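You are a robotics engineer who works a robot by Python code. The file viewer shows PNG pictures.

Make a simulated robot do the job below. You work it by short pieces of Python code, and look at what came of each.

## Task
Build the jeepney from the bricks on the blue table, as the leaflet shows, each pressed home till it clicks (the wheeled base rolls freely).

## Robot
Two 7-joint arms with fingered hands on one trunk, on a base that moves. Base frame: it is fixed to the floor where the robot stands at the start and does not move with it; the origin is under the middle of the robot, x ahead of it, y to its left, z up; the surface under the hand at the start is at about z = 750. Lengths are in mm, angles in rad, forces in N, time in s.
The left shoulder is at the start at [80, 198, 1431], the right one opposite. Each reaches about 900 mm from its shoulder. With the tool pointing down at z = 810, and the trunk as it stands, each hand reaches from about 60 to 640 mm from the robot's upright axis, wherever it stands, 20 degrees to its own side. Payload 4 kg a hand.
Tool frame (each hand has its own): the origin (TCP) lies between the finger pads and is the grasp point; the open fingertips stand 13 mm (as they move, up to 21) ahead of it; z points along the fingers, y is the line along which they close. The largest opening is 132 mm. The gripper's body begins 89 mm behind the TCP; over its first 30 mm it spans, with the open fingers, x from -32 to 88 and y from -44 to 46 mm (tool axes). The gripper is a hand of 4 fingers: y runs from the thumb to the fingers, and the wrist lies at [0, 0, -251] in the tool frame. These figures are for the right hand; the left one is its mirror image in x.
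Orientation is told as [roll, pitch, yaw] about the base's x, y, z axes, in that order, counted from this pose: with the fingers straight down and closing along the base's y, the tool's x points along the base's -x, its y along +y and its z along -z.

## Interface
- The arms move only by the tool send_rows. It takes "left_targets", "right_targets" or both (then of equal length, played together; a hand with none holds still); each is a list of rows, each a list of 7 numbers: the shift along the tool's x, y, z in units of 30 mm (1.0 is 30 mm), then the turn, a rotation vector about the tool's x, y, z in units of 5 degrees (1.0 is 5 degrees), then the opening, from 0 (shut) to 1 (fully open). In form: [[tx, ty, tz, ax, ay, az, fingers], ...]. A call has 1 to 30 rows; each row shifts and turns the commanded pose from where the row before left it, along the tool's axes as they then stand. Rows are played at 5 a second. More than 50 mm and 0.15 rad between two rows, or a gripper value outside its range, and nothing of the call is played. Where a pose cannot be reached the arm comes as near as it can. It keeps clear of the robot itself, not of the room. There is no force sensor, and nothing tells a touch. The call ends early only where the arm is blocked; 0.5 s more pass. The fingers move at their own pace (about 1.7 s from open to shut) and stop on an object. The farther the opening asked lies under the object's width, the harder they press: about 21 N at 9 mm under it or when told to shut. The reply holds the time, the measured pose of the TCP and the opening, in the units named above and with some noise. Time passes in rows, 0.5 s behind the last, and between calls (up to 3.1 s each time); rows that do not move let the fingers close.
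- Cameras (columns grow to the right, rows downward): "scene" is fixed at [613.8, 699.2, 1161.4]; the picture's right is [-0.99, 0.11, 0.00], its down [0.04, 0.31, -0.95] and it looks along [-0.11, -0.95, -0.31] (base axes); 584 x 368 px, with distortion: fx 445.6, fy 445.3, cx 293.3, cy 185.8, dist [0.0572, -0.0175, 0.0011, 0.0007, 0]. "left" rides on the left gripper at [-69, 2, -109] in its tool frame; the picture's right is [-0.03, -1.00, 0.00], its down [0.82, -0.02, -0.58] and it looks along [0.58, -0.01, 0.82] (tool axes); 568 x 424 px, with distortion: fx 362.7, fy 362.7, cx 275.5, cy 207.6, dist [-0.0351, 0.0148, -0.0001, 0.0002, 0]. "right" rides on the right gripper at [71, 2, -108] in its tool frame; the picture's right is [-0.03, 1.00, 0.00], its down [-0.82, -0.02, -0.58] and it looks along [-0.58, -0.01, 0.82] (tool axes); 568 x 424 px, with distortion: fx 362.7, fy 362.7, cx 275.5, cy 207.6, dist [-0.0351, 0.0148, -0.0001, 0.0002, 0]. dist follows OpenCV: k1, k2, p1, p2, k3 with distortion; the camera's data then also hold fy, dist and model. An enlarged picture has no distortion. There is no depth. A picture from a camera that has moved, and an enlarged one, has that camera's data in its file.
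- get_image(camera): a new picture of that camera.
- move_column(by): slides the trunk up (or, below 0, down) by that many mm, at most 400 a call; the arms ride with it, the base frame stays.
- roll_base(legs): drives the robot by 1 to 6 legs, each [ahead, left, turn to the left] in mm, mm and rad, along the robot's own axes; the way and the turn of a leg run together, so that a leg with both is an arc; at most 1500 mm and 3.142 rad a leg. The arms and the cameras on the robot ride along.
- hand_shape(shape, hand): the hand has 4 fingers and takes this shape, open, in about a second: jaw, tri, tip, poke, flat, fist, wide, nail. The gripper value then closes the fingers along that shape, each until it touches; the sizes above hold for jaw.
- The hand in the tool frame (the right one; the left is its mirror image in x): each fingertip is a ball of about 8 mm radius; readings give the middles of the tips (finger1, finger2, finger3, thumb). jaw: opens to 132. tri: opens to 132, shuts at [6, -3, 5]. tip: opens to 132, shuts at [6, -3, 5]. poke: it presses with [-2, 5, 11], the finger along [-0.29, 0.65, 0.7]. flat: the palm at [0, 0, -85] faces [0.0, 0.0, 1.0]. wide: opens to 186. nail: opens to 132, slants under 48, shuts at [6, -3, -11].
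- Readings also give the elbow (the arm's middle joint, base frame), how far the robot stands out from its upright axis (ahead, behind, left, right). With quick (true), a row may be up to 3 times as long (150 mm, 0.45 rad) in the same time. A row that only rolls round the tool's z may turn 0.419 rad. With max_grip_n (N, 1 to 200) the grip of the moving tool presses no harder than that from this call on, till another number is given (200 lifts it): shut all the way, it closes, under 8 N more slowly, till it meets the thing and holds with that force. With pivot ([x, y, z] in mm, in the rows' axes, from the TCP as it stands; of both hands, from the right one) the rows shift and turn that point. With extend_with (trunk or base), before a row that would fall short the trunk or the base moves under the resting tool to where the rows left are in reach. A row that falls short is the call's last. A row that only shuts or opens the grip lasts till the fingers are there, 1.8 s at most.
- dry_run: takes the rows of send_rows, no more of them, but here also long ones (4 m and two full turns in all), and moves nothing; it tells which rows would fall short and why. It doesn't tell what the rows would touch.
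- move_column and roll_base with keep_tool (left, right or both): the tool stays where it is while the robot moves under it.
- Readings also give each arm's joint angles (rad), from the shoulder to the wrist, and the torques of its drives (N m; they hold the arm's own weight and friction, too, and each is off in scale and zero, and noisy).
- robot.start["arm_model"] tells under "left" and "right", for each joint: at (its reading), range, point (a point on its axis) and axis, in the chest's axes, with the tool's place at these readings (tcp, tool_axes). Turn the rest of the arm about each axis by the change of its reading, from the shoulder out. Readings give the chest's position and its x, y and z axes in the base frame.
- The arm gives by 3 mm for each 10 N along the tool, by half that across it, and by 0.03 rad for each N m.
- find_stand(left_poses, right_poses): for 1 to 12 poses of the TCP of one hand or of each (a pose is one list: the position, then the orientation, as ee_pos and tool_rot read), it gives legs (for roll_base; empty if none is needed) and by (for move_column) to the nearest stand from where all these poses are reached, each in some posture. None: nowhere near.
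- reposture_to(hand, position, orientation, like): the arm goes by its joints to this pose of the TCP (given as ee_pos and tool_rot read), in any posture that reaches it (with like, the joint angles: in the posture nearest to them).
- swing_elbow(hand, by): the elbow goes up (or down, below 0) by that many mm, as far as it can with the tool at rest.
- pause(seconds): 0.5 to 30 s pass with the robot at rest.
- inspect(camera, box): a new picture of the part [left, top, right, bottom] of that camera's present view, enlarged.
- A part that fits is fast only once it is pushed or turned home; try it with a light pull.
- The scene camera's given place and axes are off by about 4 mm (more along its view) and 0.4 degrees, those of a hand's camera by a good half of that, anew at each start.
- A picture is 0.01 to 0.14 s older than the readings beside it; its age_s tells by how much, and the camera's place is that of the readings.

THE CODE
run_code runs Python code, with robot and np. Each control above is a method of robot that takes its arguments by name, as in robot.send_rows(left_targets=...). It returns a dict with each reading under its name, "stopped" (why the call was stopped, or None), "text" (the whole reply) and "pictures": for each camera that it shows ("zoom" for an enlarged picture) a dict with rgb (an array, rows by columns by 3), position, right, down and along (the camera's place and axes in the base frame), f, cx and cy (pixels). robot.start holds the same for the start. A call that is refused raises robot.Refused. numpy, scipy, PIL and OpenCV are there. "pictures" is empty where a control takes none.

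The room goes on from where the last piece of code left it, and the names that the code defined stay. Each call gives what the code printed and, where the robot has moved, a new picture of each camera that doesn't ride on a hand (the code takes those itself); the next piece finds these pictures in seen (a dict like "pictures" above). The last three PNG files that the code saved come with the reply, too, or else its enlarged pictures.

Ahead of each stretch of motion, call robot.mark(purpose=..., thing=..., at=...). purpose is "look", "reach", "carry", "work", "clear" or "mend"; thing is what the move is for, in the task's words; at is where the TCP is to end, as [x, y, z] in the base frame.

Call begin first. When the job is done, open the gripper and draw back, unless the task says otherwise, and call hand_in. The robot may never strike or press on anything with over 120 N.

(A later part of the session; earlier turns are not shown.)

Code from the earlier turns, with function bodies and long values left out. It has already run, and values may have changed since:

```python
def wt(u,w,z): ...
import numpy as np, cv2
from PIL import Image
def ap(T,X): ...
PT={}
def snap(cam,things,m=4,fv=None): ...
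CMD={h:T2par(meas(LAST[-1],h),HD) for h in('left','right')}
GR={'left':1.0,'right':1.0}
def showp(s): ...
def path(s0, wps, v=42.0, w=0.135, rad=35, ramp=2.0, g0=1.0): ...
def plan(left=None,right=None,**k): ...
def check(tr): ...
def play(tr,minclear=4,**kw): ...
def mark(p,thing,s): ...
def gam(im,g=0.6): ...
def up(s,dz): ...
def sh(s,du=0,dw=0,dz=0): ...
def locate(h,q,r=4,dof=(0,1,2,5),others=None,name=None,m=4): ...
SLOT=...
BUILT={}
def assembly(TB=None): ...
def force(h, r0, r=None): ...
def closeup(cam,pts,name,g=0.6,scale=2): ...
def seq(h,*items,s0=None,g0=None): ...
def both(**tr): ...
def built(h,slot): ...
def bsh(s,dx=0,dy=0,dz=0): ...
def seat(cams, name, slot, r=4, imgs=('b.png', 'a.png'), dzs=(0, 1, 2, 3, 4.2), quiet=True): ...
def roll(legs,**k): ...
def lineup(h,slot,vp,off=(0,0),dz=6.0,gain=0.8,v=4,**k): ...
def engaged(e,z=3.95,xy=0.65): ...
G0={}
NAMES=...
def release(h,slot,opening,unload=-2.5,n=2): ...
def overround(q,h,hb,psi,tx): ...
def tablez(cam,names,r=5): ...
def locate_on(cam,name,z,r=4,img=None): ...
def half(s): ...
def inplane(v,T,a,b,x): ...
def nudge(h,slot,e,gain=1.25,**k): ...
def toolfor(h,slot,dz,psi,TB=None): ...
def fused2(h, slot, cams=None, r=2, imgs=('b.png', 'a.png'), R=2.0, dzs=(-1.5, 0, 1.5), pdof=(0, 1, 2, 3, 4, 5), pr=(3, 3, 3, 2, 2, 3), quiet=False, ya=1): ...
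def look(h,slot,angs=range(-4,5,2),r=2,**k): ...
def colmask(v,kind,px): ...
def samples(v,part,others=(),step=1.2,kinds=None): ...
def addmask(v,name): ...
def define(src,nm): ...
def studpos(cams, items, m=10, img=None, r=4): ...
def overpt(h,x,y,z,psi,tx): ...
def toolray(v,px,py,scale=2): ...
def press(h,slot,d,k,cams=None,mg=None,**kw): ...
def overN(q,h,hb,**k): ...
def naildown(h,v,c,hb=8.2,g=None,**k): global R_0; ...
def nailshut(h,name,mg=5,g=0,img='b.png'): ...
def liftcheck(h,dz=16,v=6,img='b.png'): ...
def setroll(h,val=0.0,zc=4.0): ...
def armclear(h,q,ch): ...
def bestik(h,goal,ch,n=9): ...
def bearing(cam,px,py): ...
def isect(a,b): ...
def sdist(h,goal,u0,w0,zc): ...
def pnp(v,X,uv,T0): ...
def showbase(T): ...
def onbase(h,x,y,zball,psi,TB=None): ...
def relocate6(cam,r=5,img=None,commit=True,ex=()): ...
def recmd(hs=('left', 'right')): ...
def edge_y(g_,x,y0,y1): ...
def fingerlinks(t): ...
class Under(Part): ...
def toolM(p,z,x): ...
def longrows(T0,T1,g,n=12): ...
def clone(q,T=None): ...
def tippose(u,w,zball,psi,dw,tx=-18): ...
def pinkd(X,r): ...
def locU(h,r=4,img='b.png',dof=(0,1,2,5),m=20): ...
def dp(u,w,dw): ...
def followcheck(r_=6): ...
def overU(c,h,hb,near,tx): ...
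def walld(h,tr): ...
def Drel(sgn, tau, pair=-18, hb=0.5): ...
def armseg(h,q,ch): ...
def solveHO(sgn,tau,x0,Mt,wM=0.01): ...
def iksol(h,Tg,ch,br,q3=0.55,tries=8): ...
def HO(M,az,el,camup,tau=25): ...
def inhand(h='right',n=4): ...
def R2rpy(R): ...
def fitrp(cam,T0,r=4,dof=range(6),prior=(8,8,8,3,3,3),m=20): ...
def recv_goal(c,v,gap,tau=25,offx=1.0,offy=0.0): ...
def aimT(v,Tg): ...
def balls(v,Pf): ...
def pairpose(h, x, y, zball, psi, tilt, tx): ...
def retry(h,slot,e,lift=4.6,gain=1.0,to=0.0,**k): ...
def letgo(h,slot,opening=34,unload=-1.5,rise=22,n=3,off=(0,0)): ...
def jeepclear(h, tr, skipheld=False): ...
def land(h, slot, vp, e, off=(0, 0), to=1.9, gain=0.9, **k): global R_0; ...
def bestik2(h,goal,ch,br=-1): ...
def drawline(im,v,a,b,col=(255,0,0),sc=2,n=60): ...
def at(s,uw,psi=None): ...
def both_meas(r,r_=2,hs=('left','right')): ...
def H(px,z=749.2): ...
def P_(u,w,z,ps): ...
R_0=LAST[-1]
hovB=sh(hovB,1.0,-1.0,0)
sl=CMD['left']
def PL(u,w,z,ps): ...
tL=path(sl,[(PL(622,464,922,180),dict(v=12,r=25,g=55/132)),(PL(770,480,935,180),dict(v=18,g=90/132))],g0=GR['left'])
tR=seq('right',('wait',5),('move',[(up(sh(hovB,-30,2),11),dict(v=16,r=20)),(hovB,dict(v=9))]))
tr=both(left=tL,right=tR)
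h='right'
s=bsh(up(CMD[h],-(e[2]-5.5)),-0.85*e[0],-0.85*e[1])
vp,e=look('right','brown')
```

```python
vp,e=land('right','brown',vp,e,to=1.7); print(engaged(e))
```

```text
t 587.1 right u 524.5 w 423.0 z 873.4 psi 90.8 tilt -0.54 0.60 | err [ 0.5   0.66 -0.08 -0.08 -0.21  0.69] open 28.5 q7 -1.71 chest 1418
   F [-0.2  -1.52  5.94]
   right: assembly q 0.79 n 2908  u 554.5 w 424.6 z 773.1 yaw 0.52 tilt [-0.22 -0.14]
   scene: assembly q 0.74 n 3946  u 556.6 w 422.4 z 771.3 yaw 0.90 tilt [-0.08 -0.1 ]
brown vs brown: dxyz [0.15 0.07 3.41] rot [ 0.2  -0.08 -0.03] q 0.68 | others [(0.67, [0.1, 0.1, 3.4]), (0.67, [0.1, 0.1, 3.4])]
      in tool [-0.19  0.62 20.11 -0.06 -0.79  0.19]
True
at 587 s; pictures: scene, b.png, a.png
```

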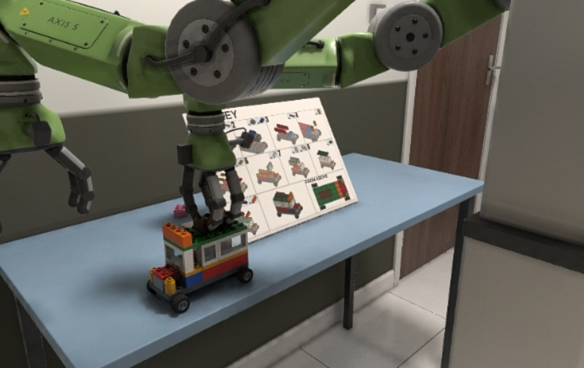

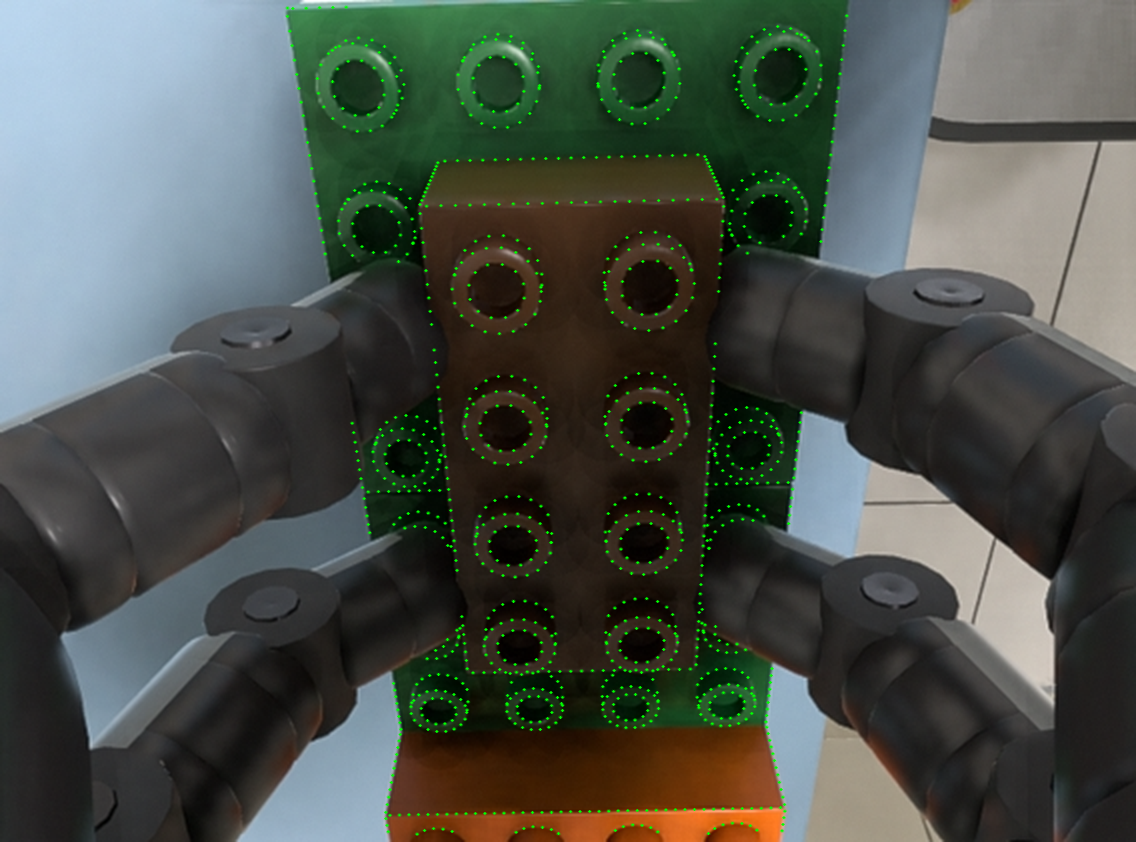

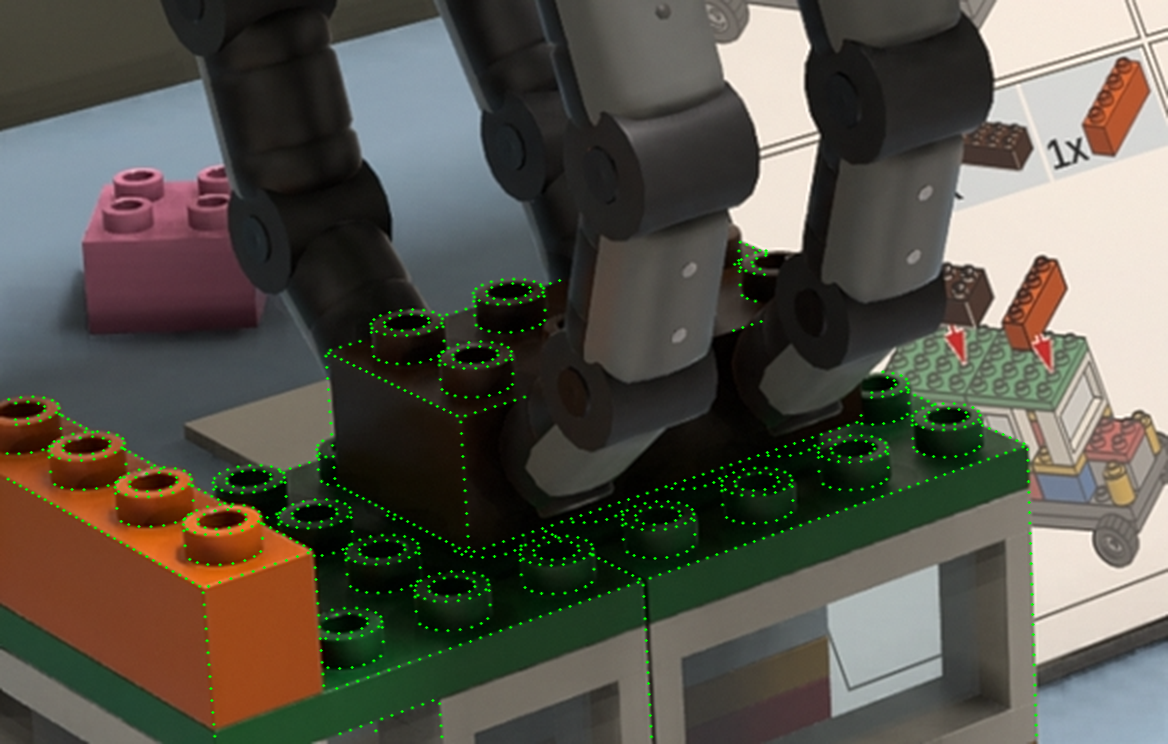

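```python
vp,e=press('right','brown',18,0.28)
```

```text
t 588.8 right u 523.7 w 423.4 z 869.9 psi 90.8 tilt -0.76 -0.23 | err [ 3.39  4.49 12.72 -0.08 -0.44 -0.14] open 28.9 q7 -1.73 chest 1418
   F [-0.35  1.15 27.24] [[18.4, 21.0, 4.2], [-18.2, 21.4, 3.4], [-17.8, -19.5, 2.9], [17.9, -20.0, 4.2]]
   right: assembly q 0.79 n 2937  u 551.6 w 424.6 z 771.8 yaw 0.59 tilt [-0.3  -0.03]
   scene: assembly q 0.73 n 3866  u 555.6 w 422.6 z 771.3 yaw 0.87 tilt [-0.13 -0.09]
brown in brown: dxyz [0.12 0.08 0.02] rot [ 0.03 -0.05 -0.04] q 0.69 corner gaps [-0.02 -0.    0.04  0.06]
      in tool [-0.08  0.48 18.95 -0.5  -0.35  0.18]
at 589 s; pictures: scene, b.png, a.png
```

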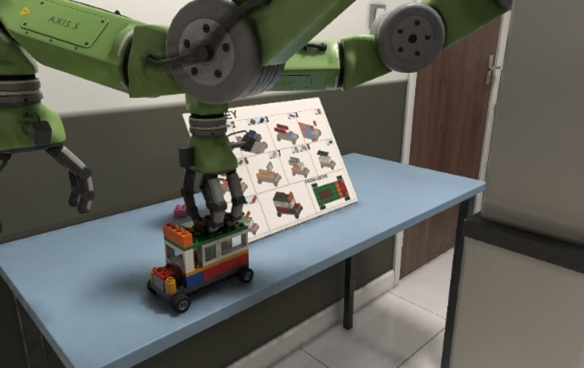

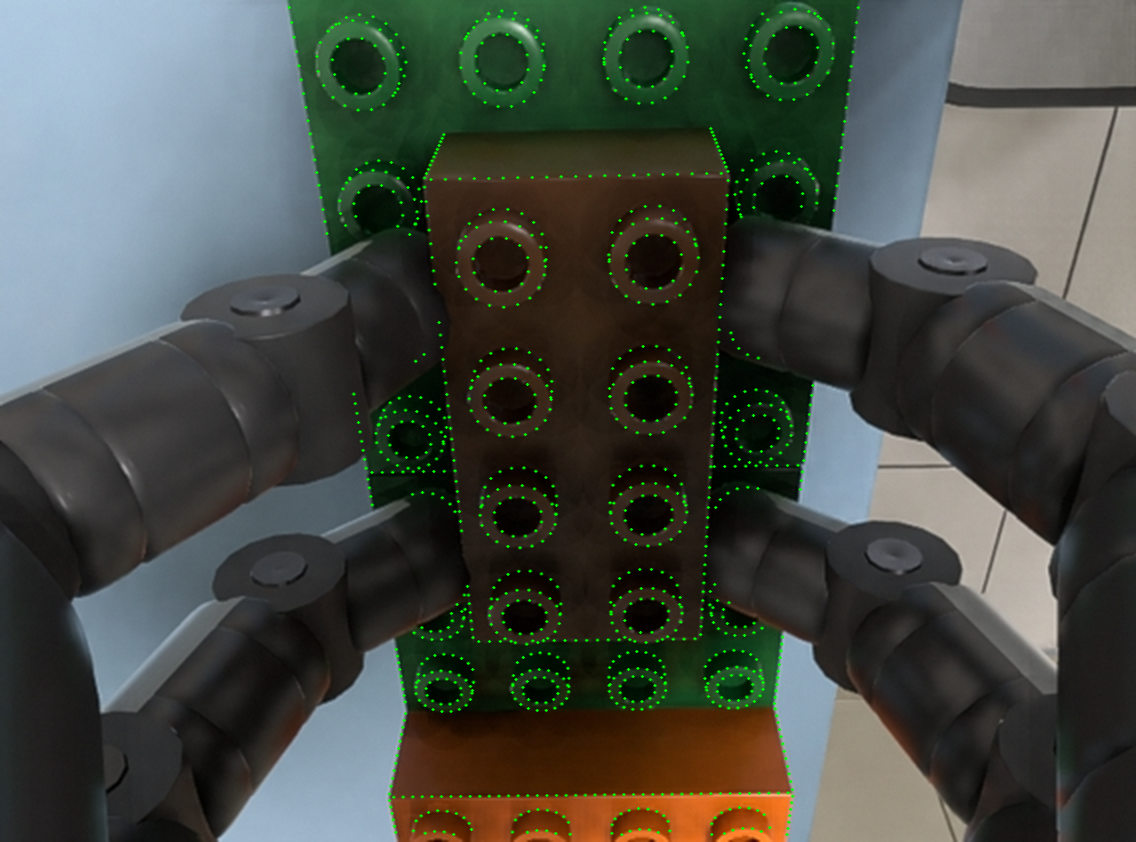

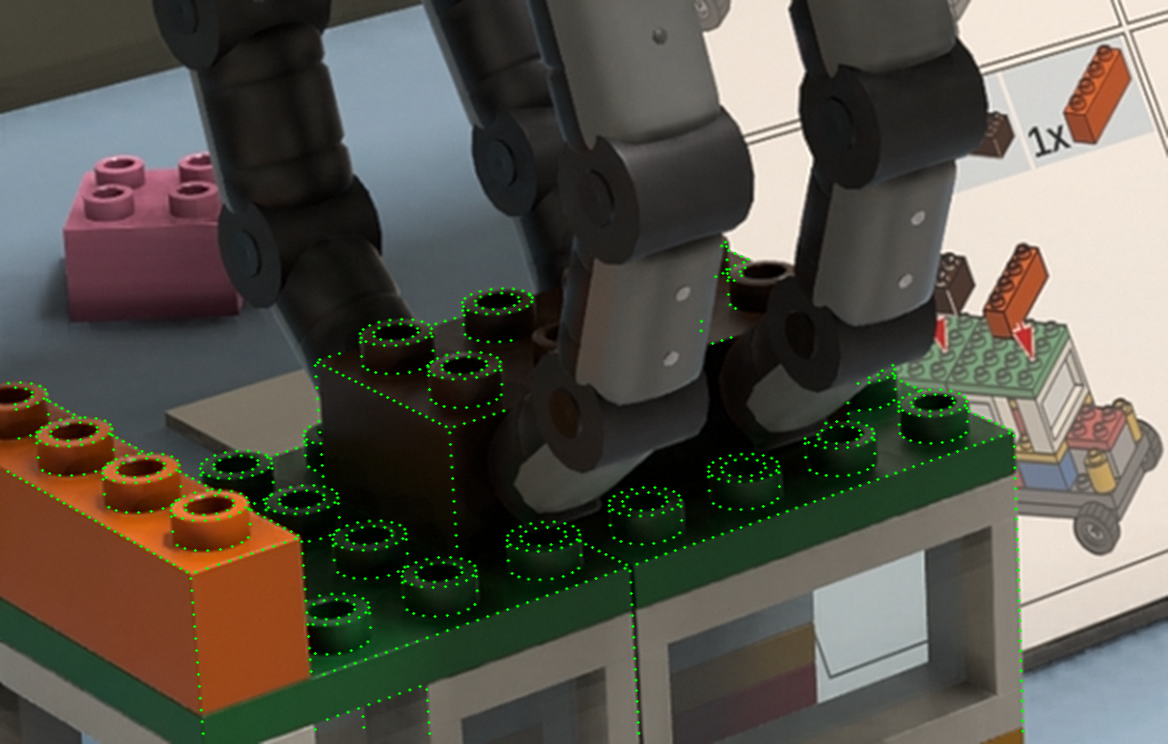

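```python
h='right'; Tb0=PT['base'].T.copy(); relocate6('scene',r=3,commit=False)
g=up(G0[h],1.8); mark('work',NAMES['brown']+' (light pull)',g)
r=play(plan(right=[(up(G0[h],-1.2),dict(v=6,r=0)),(g,dict(v=1.5))])); print('F',force(h,R_0))
built('right','brown')
relocate6('scene',r=4,img='a.png',commit=False); v=relocate6('right',r=4,img='b.png',commit=False)
```

```text
scene q 0.73 2589 u 555.7 w 422.5 z 771.2 yaw 0.95 tilt [ 0.01 -0.12]
t 590.4 right u 524.2 w 424.4 z 872.0 psi 90.9 tilt -0.69 0.70 | err [ 0.19  2.06 -1.58 -0.03 -0.36  0.79] open 28.8 q7 -1.72 chest 1418
F [-0.73 -0.3  -1.63]
scene q 0.73 2900 u 554.6 w 422.5 z 772.0 yaw 0.84 tilt [0.18 0.32]
right q 0.77 2489 u 551.9 w 424.6 z 772.8 yaw 0.42 tilt [-0.06  0.58]
at 590 s; pictures: scene, a.png, b.png
```

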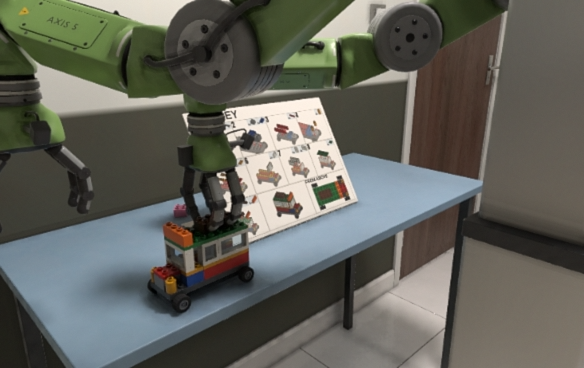

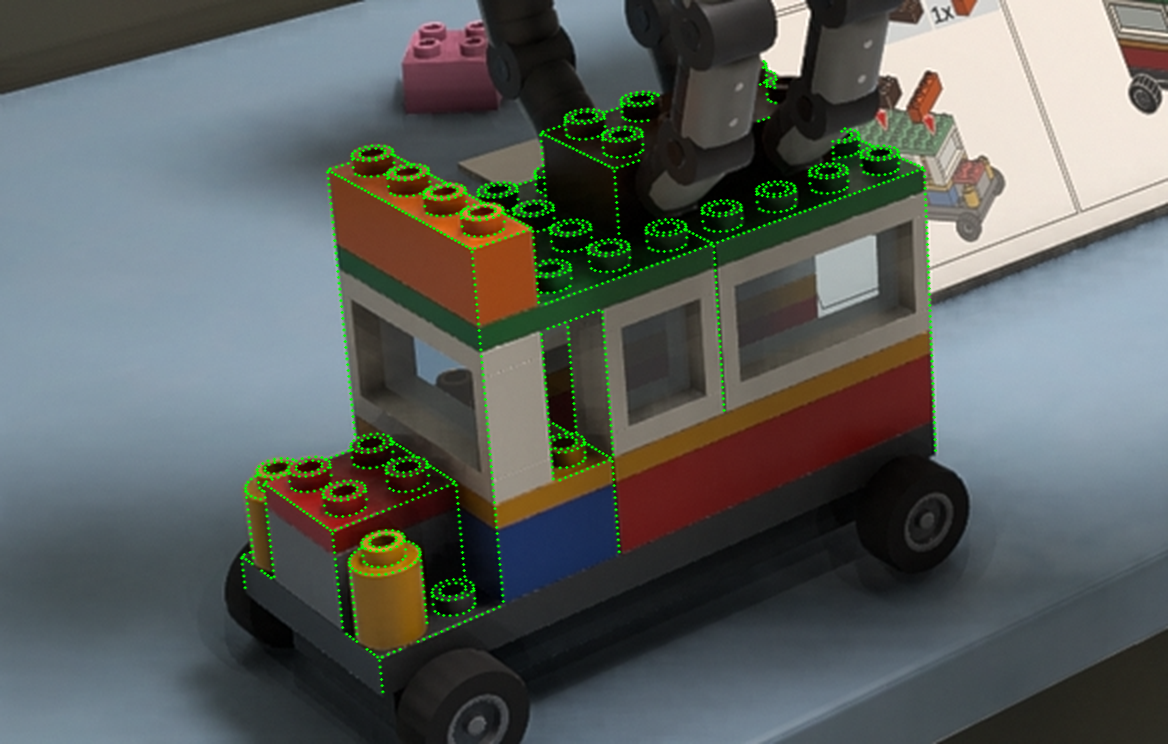

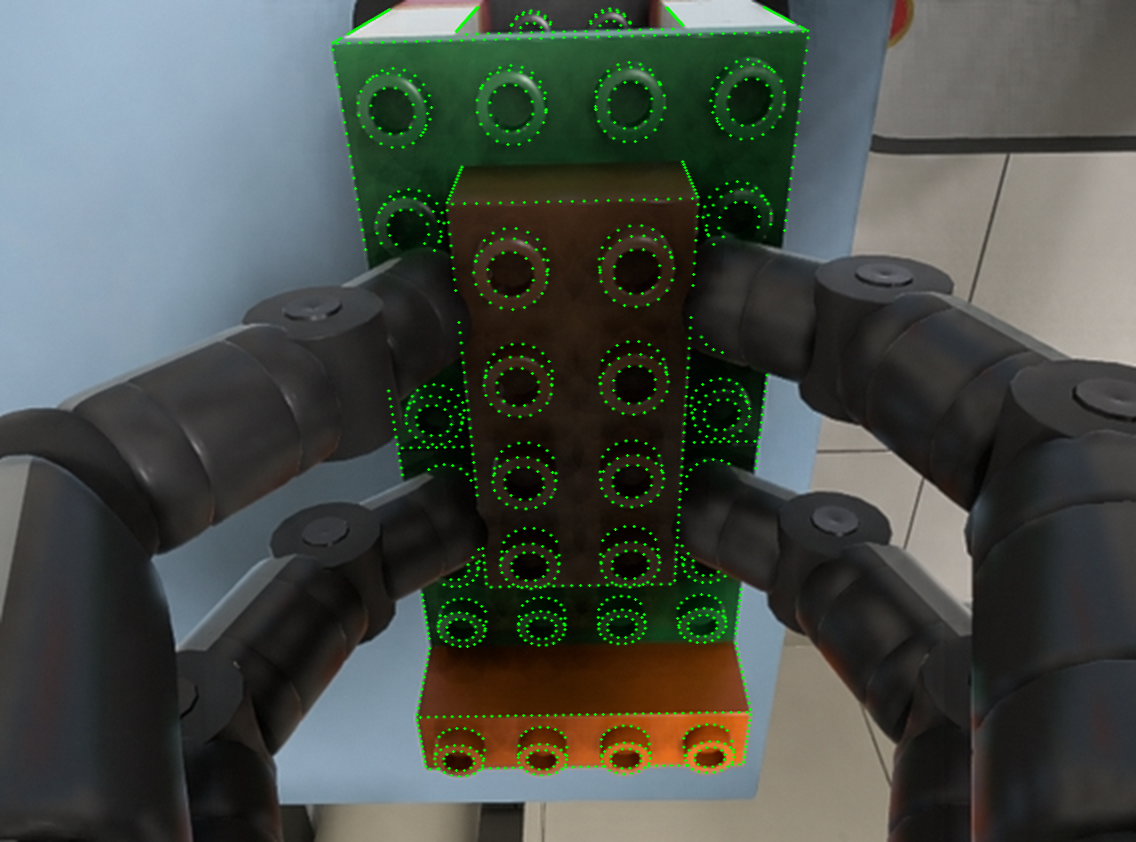

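```python
a=up(G0[h],-0.4); b=up(a,42); mark('clear',NAMES['brown'],b)
r=play(both(right=seq(h,('move',[(a,dict(v=2))]),('grip',62,3),('move',[(b,dict(v=11))])))); print(r['right_fingertips'])
relocate6('scene',r=3,img='a.png',commit=False); v=relocate6('right',r=4,img='b.png',commit=False)
```

```text
t 594.1 right u 523.3 w 423.4 z 910.9 psi 90.7 tilt -0.50 0.55 | err [-0.66  1.03 -2.48 -0.2  -0.17  0.64] open 62.3 q7 -1.64 chest 1416
[[18.6, 39.6, 6.4], [-18.2, 39.4, 5.1], [-18.0, -38.7, 4.1], [19.2, -38.6, 5.5]]
scene q 0.72 3302 u 555.5 w 422.7 z 771.1 yaw 0.87 tilt [ 0.03 -0.13]
right q 0.8 2748 u 552.6 w 424.4 z 771.6 yaw 0.54 tilt [-0.29  0.08]
at 594 s; pictures: scene, a.png, b.png
```

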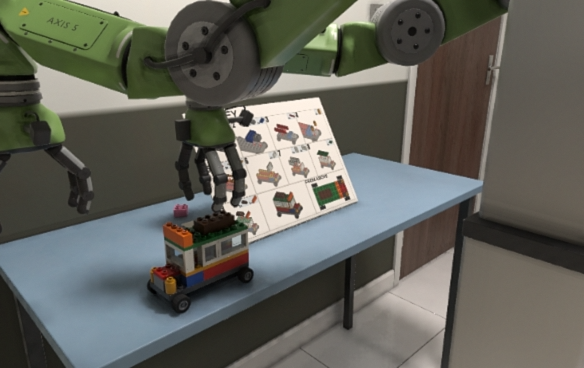

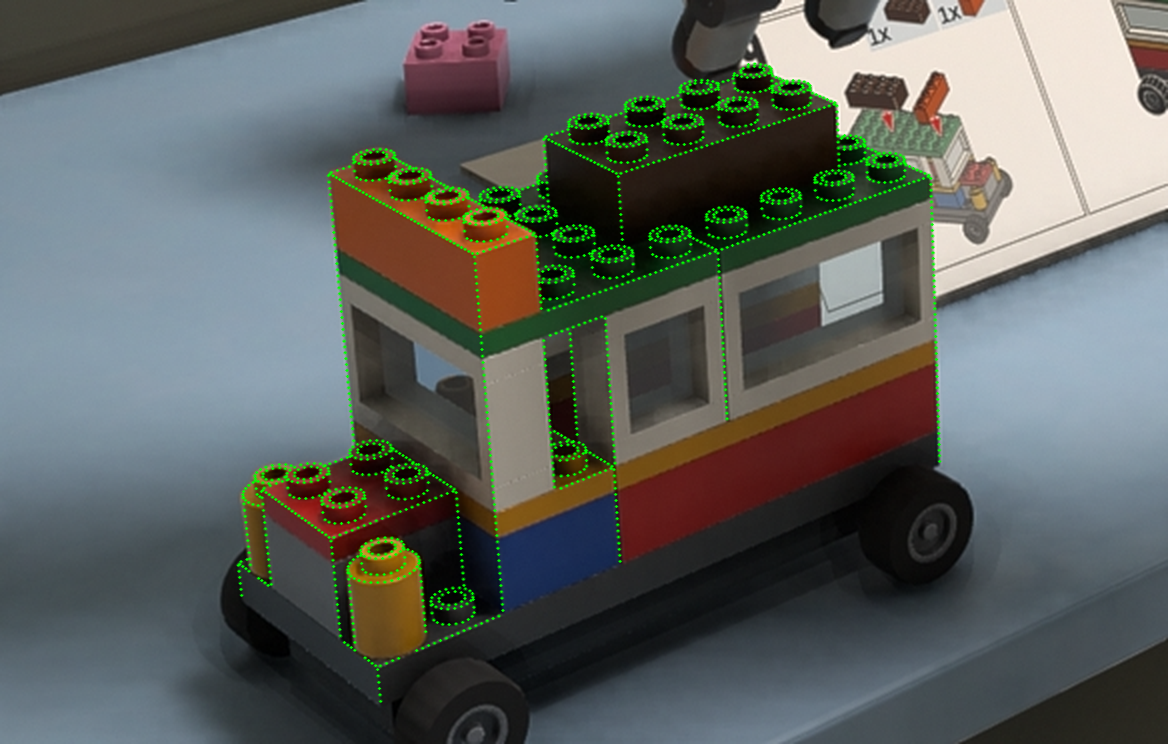

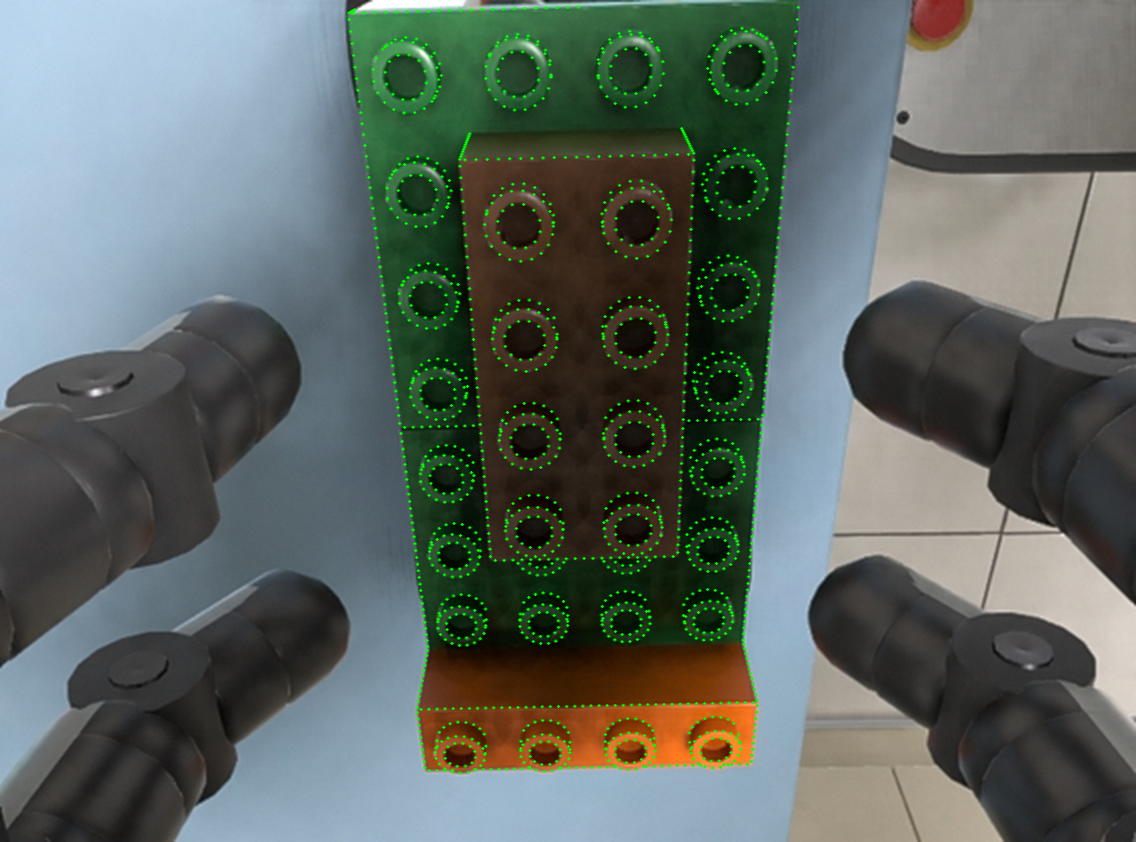

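```python
s=CMD['right']; g=P_(340,468,950,90)
tr=plan(right=[(P_(490,432,938,90),dict(v=18,r=25,g=75/132)),(g,dict(v=24,g=105/132))]); check(tr); print(min(jeepclear('right',tr['right'])))
mark('clear','jeepney',g)
r=play(tr)
G=assembly()
v=snap('scene',G,m=14); Image.fromarray(gam(v.rgb,0.7)).resize((v.w*2,v.h*2),Image.LANCZOS).save('a.png')
v=snap('right',G,m=14); Image.fromarray(gam(v.rgb,0.7)).resize((v.w*2,v.h*2),Image.LANCZOS).save('b.png')
v=closeup('scene',[wt(0,503,750),wt(445,503,750),wt(0,656,1020),wt(445,656,1020)],'c.png',g=1.0)
```

```text
right 11 rows; clearance leaflet/other hand (np.float64(64.6), np.float64(137.8))
every row is in reach
right fingertips at the last pose, as now bent (base frame): [[517.0, -148.0, 945.0], [545.0, -127.0, 945.0], [592.0, -189.0, 945.0], [563.0, -211.0, 945.0]]
34.1
t 596.8 right u 339.3 w 468.5 z 950.6 psi 89.8 tilt -0.36 0.38 | err [-0.74  0.55  0.6  -0.23 -0.36  0.38] open 102.7 q7 -1.95 chest 1416
at 597 s; pictures: scene, a.png, b.png, c.png
```

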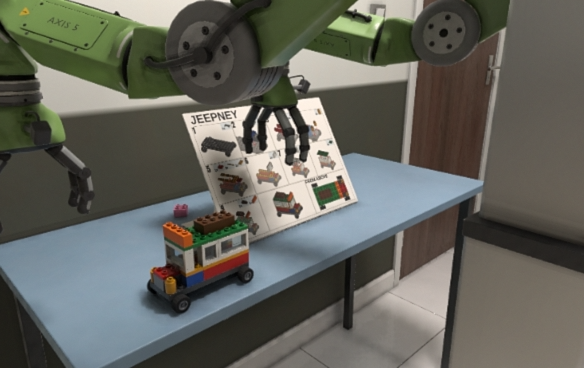

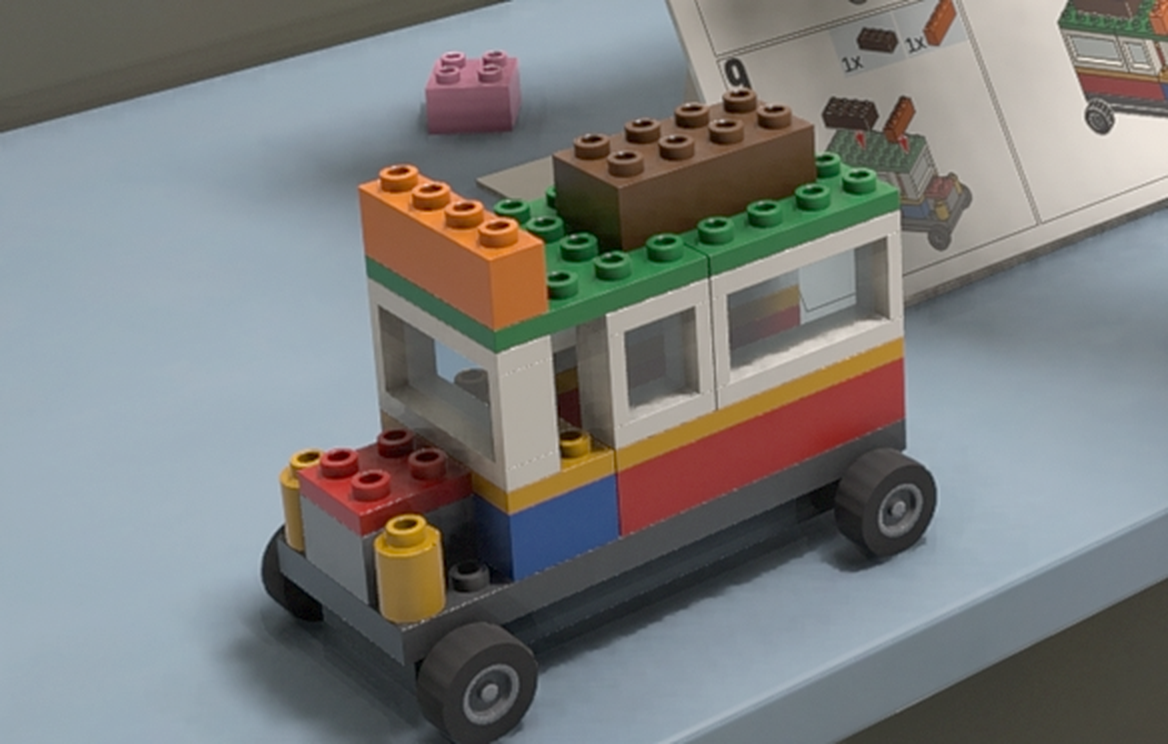

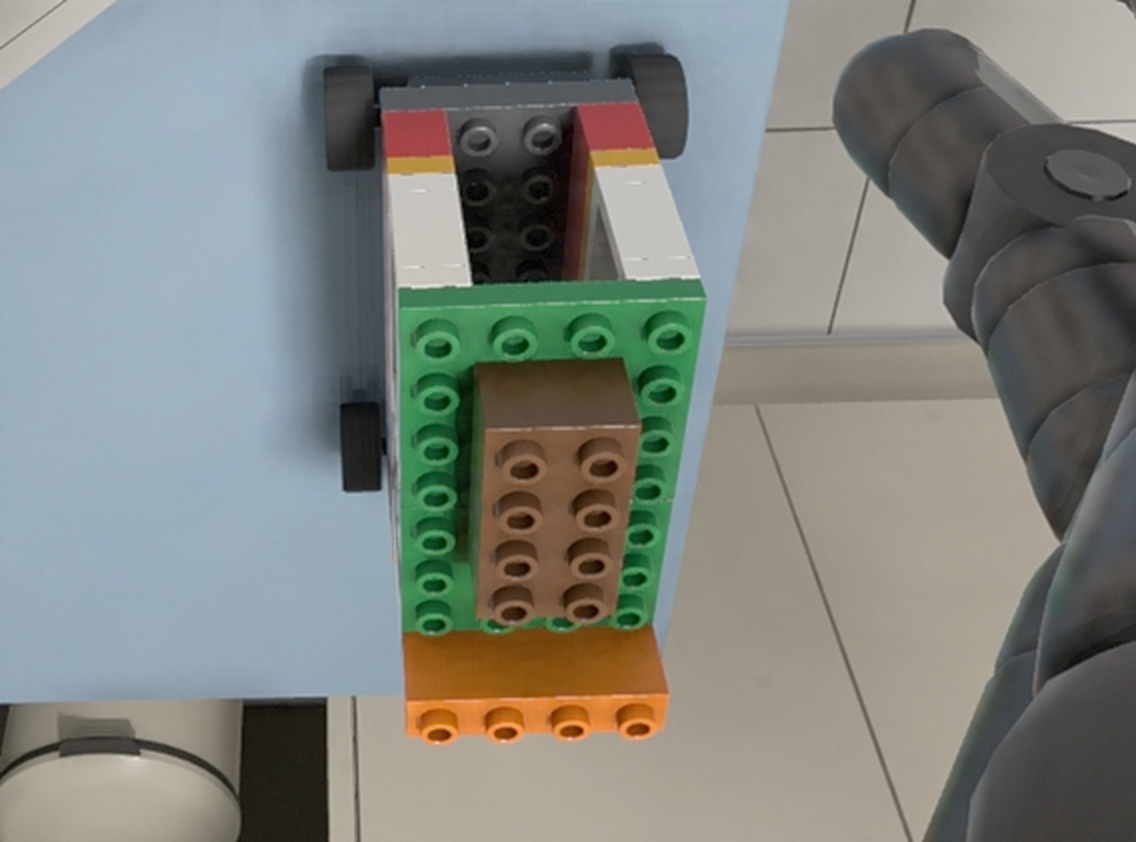

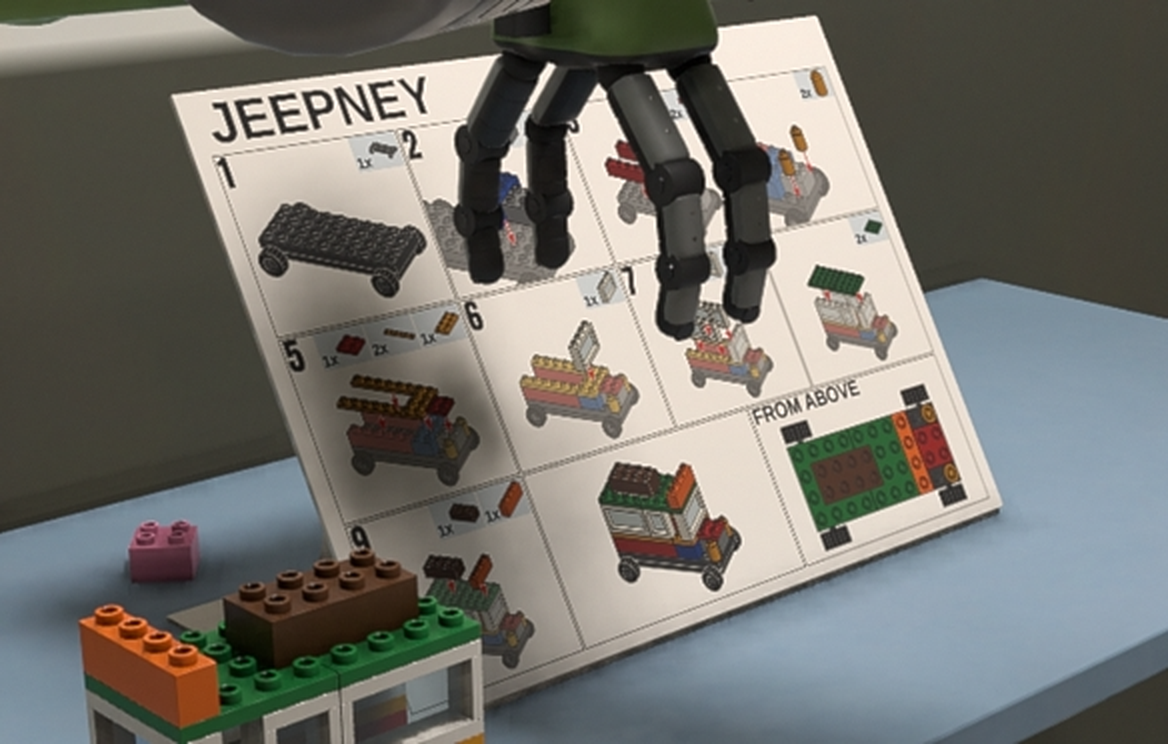

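```python
import io,contextlib
relocate6('scene',r=3)
for n in list(BUILT):
    slot=min(SLOT,key=lambda s:np.linalg.norm(SLOT[s][:3,3]-BUILT[n][:3,3]))
    buf=io.StringIO()
    try:
        with contextlib.redirect_stdout(buf): seat(['scene','right'] if slot in('redF','y16F','w4F','brown','greenR') else ['scene'],n,slot,imgs=(None,None),dzs=(0,1,2,3))
        print([l for l in buf.getvalue().splitlines() if ' in ' in l and 'dxyz' in l][0])
    except Exception as ex: print(n,slot,'not measurable from here:',type(ex).__name__)
locate('scene',PT['pink'],r=6)
v=closeup('scene',[ap(PT['base'].T,[85,-40,0]),ap(PT['base'].T,[20,40,0]),ap(PT['base'].T,[85,40,45]),ap(PT['base'].T,[20,-40,45])],'a.png',g=0.65)
```

```text
scene q 0.76 3314 u 555.8 w 422.2 z 771.4 yaw 0.85 tilt [-0.29 -0.1 ]
blue in blue: dxyz [ 0.12 -0.1  -0.  ] rot [ 0.04 -0.1   0.27] q 0.99 corner gaps [-0.01  0.04 -0.05  0.  ]
gray in gray: dxyz [-0.11 -0.04  0.3 ] rot [ 0.23  0.37 -0.17] q 0.80 corner gaps [0.47 0.27 0.34 0.14]
y16b in y16N: dxyz [ 0.03 -0.03  0.02] rot [0.07 0.09 0.07] q 1.00 corner gaps [ 0.09  0.1  -0.06 -0.04]
y16a in y16F: dxyz [-0.03  0.01  0.  ] rot [-0.02 -0.02  0.  ] q 0.98 corner gaps [-0.01 -0.02  0.02  0.01]
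yp24 in yp24: dxyz [-0.08 -0.02  0.3 ] rot [-0.77 -0.09 -0.27] q 0.75 corner gaps [-0.15 -0.1   0.71  0.76]
red2 in redN: dxyz [-0.01  0.   -0.  ] rot [ 0.02  0.03 -0.01] q 1.00 corner gaps [ 0.02  0.02 -0.03 -0.02]
red1 in redF: dxyz [-0.13 -0.14  0.6 ] rot [ 2.23 -0.11  0.09] q 0.90 corner gaps [0.99 0.38 0.81 0.2 ]
round2 in roundN: dxyz [0.02 0.16 0.25] rot [-0.94  0.61 -0.  ] q 0.75 corner gaps [0.21 0.04 0.46 0.3 ]
round1 in roundF: dxyz [-0.02  0.02 -0.16] rot [-0.09  1.04  0.01] q 0.78 corner gaps [-0.04 -0.32 -0.01 -0.29]
rp in rp: dxyz [-0.05 -0.12 -0.16] rot [ 0.16  0.04 -0.09] q 0.74 corner gaps [-0.22 -0.2  -0.13 -0.11]
win4a in screen: dxyz [-0.18 -0.03 -0.15] rot [ 0.54 -0.1  -0.14] q 0.97 corner gaps [ 0.14  0.16 -0.46 -0.44]
win2a in w2F: dxyz [0.   0.   2.24] rot [-0.02  0.02  0.01] q 0.16 corner gaps [2.24 2.24 2.24 2.25]
win4b in w4F: dxyz [-0.34  0.3   1.31] rot [ 0.42 -1.19  0.41] q 0.73 corner gaps [0.6  0.71 1.92 2.03]
win2b in w2N: dxyz [-0.07  0.04 -0.01] rot [ 0.32 -0.06 -0.1 ] q 0.97 corner gaps [-0.07  0.02 -0.04  0.05]
win4c in w4N: dxyz [-0.23  0.17  0.07] rot [ 0.33 -0.05  0.28] q 1.00 corner gaps [-0.    0.09  0.06  0.15]
green1 in greenF: dxyz [-0.02 -0.16 -0.07] rot [-0.13 -0.08 -0.1 ] q 0.80 corner gaps [-0.1   0.05 -0.19 -0.04]
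green2 in greenR: dxyz [ 0.02 -0.   -0.09] rot [0.03 0.02 0.19] q 0.87 corner gaps [-0.08 -0.12 -0.05 -0.09]
orange in orange: dxyz [-0.04 -0.08  0.07] rot [ 0.08  0.29 -0.  ] q 0.88 corner gaps [-0.01  0.06  0.07  0.15]
brown in brown: dxyz [0.15 0.07 0.04] rot [-0.06 -0.11 -0.01] q 0.80 corner gaps [-0.   -0.04  0.12  0.09]
scene pink    u 403.1 w 755.5 z 747.4  yaw(vs u) 52.8 n 481 inl 0.83 rms 0.33 | in tool
at 597 s; pictures: a.png
```

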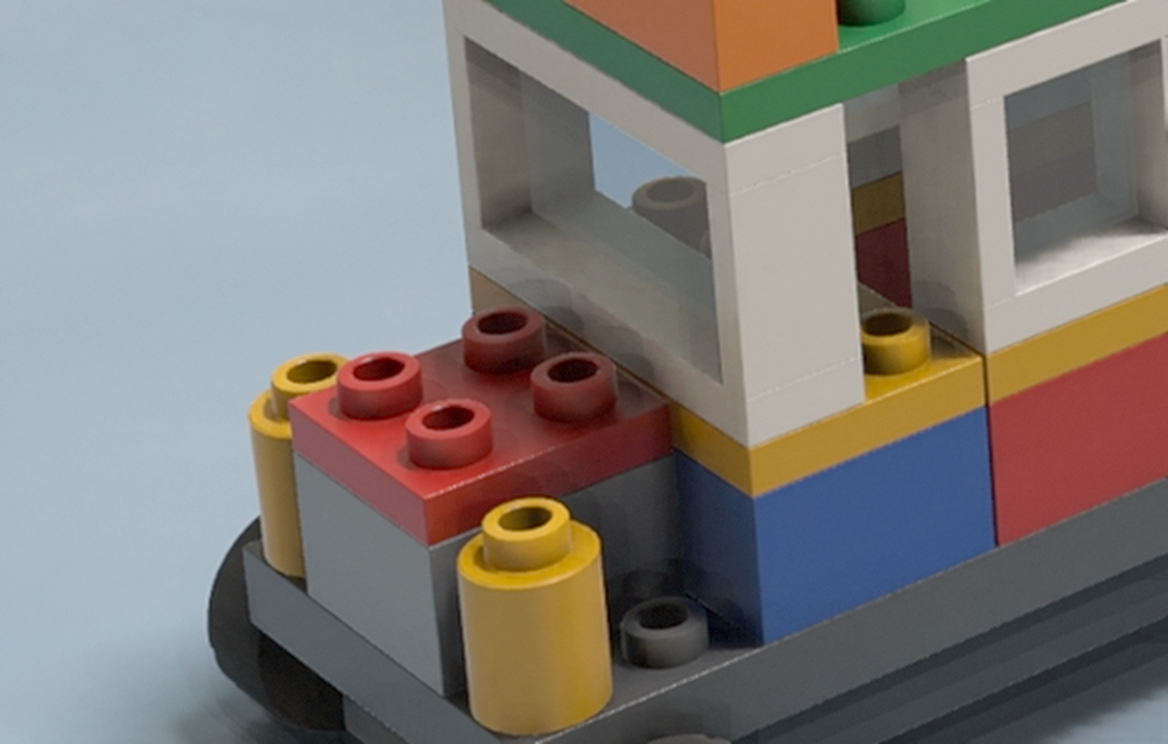

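Request:
hand_in()

```text
Handed in.
```

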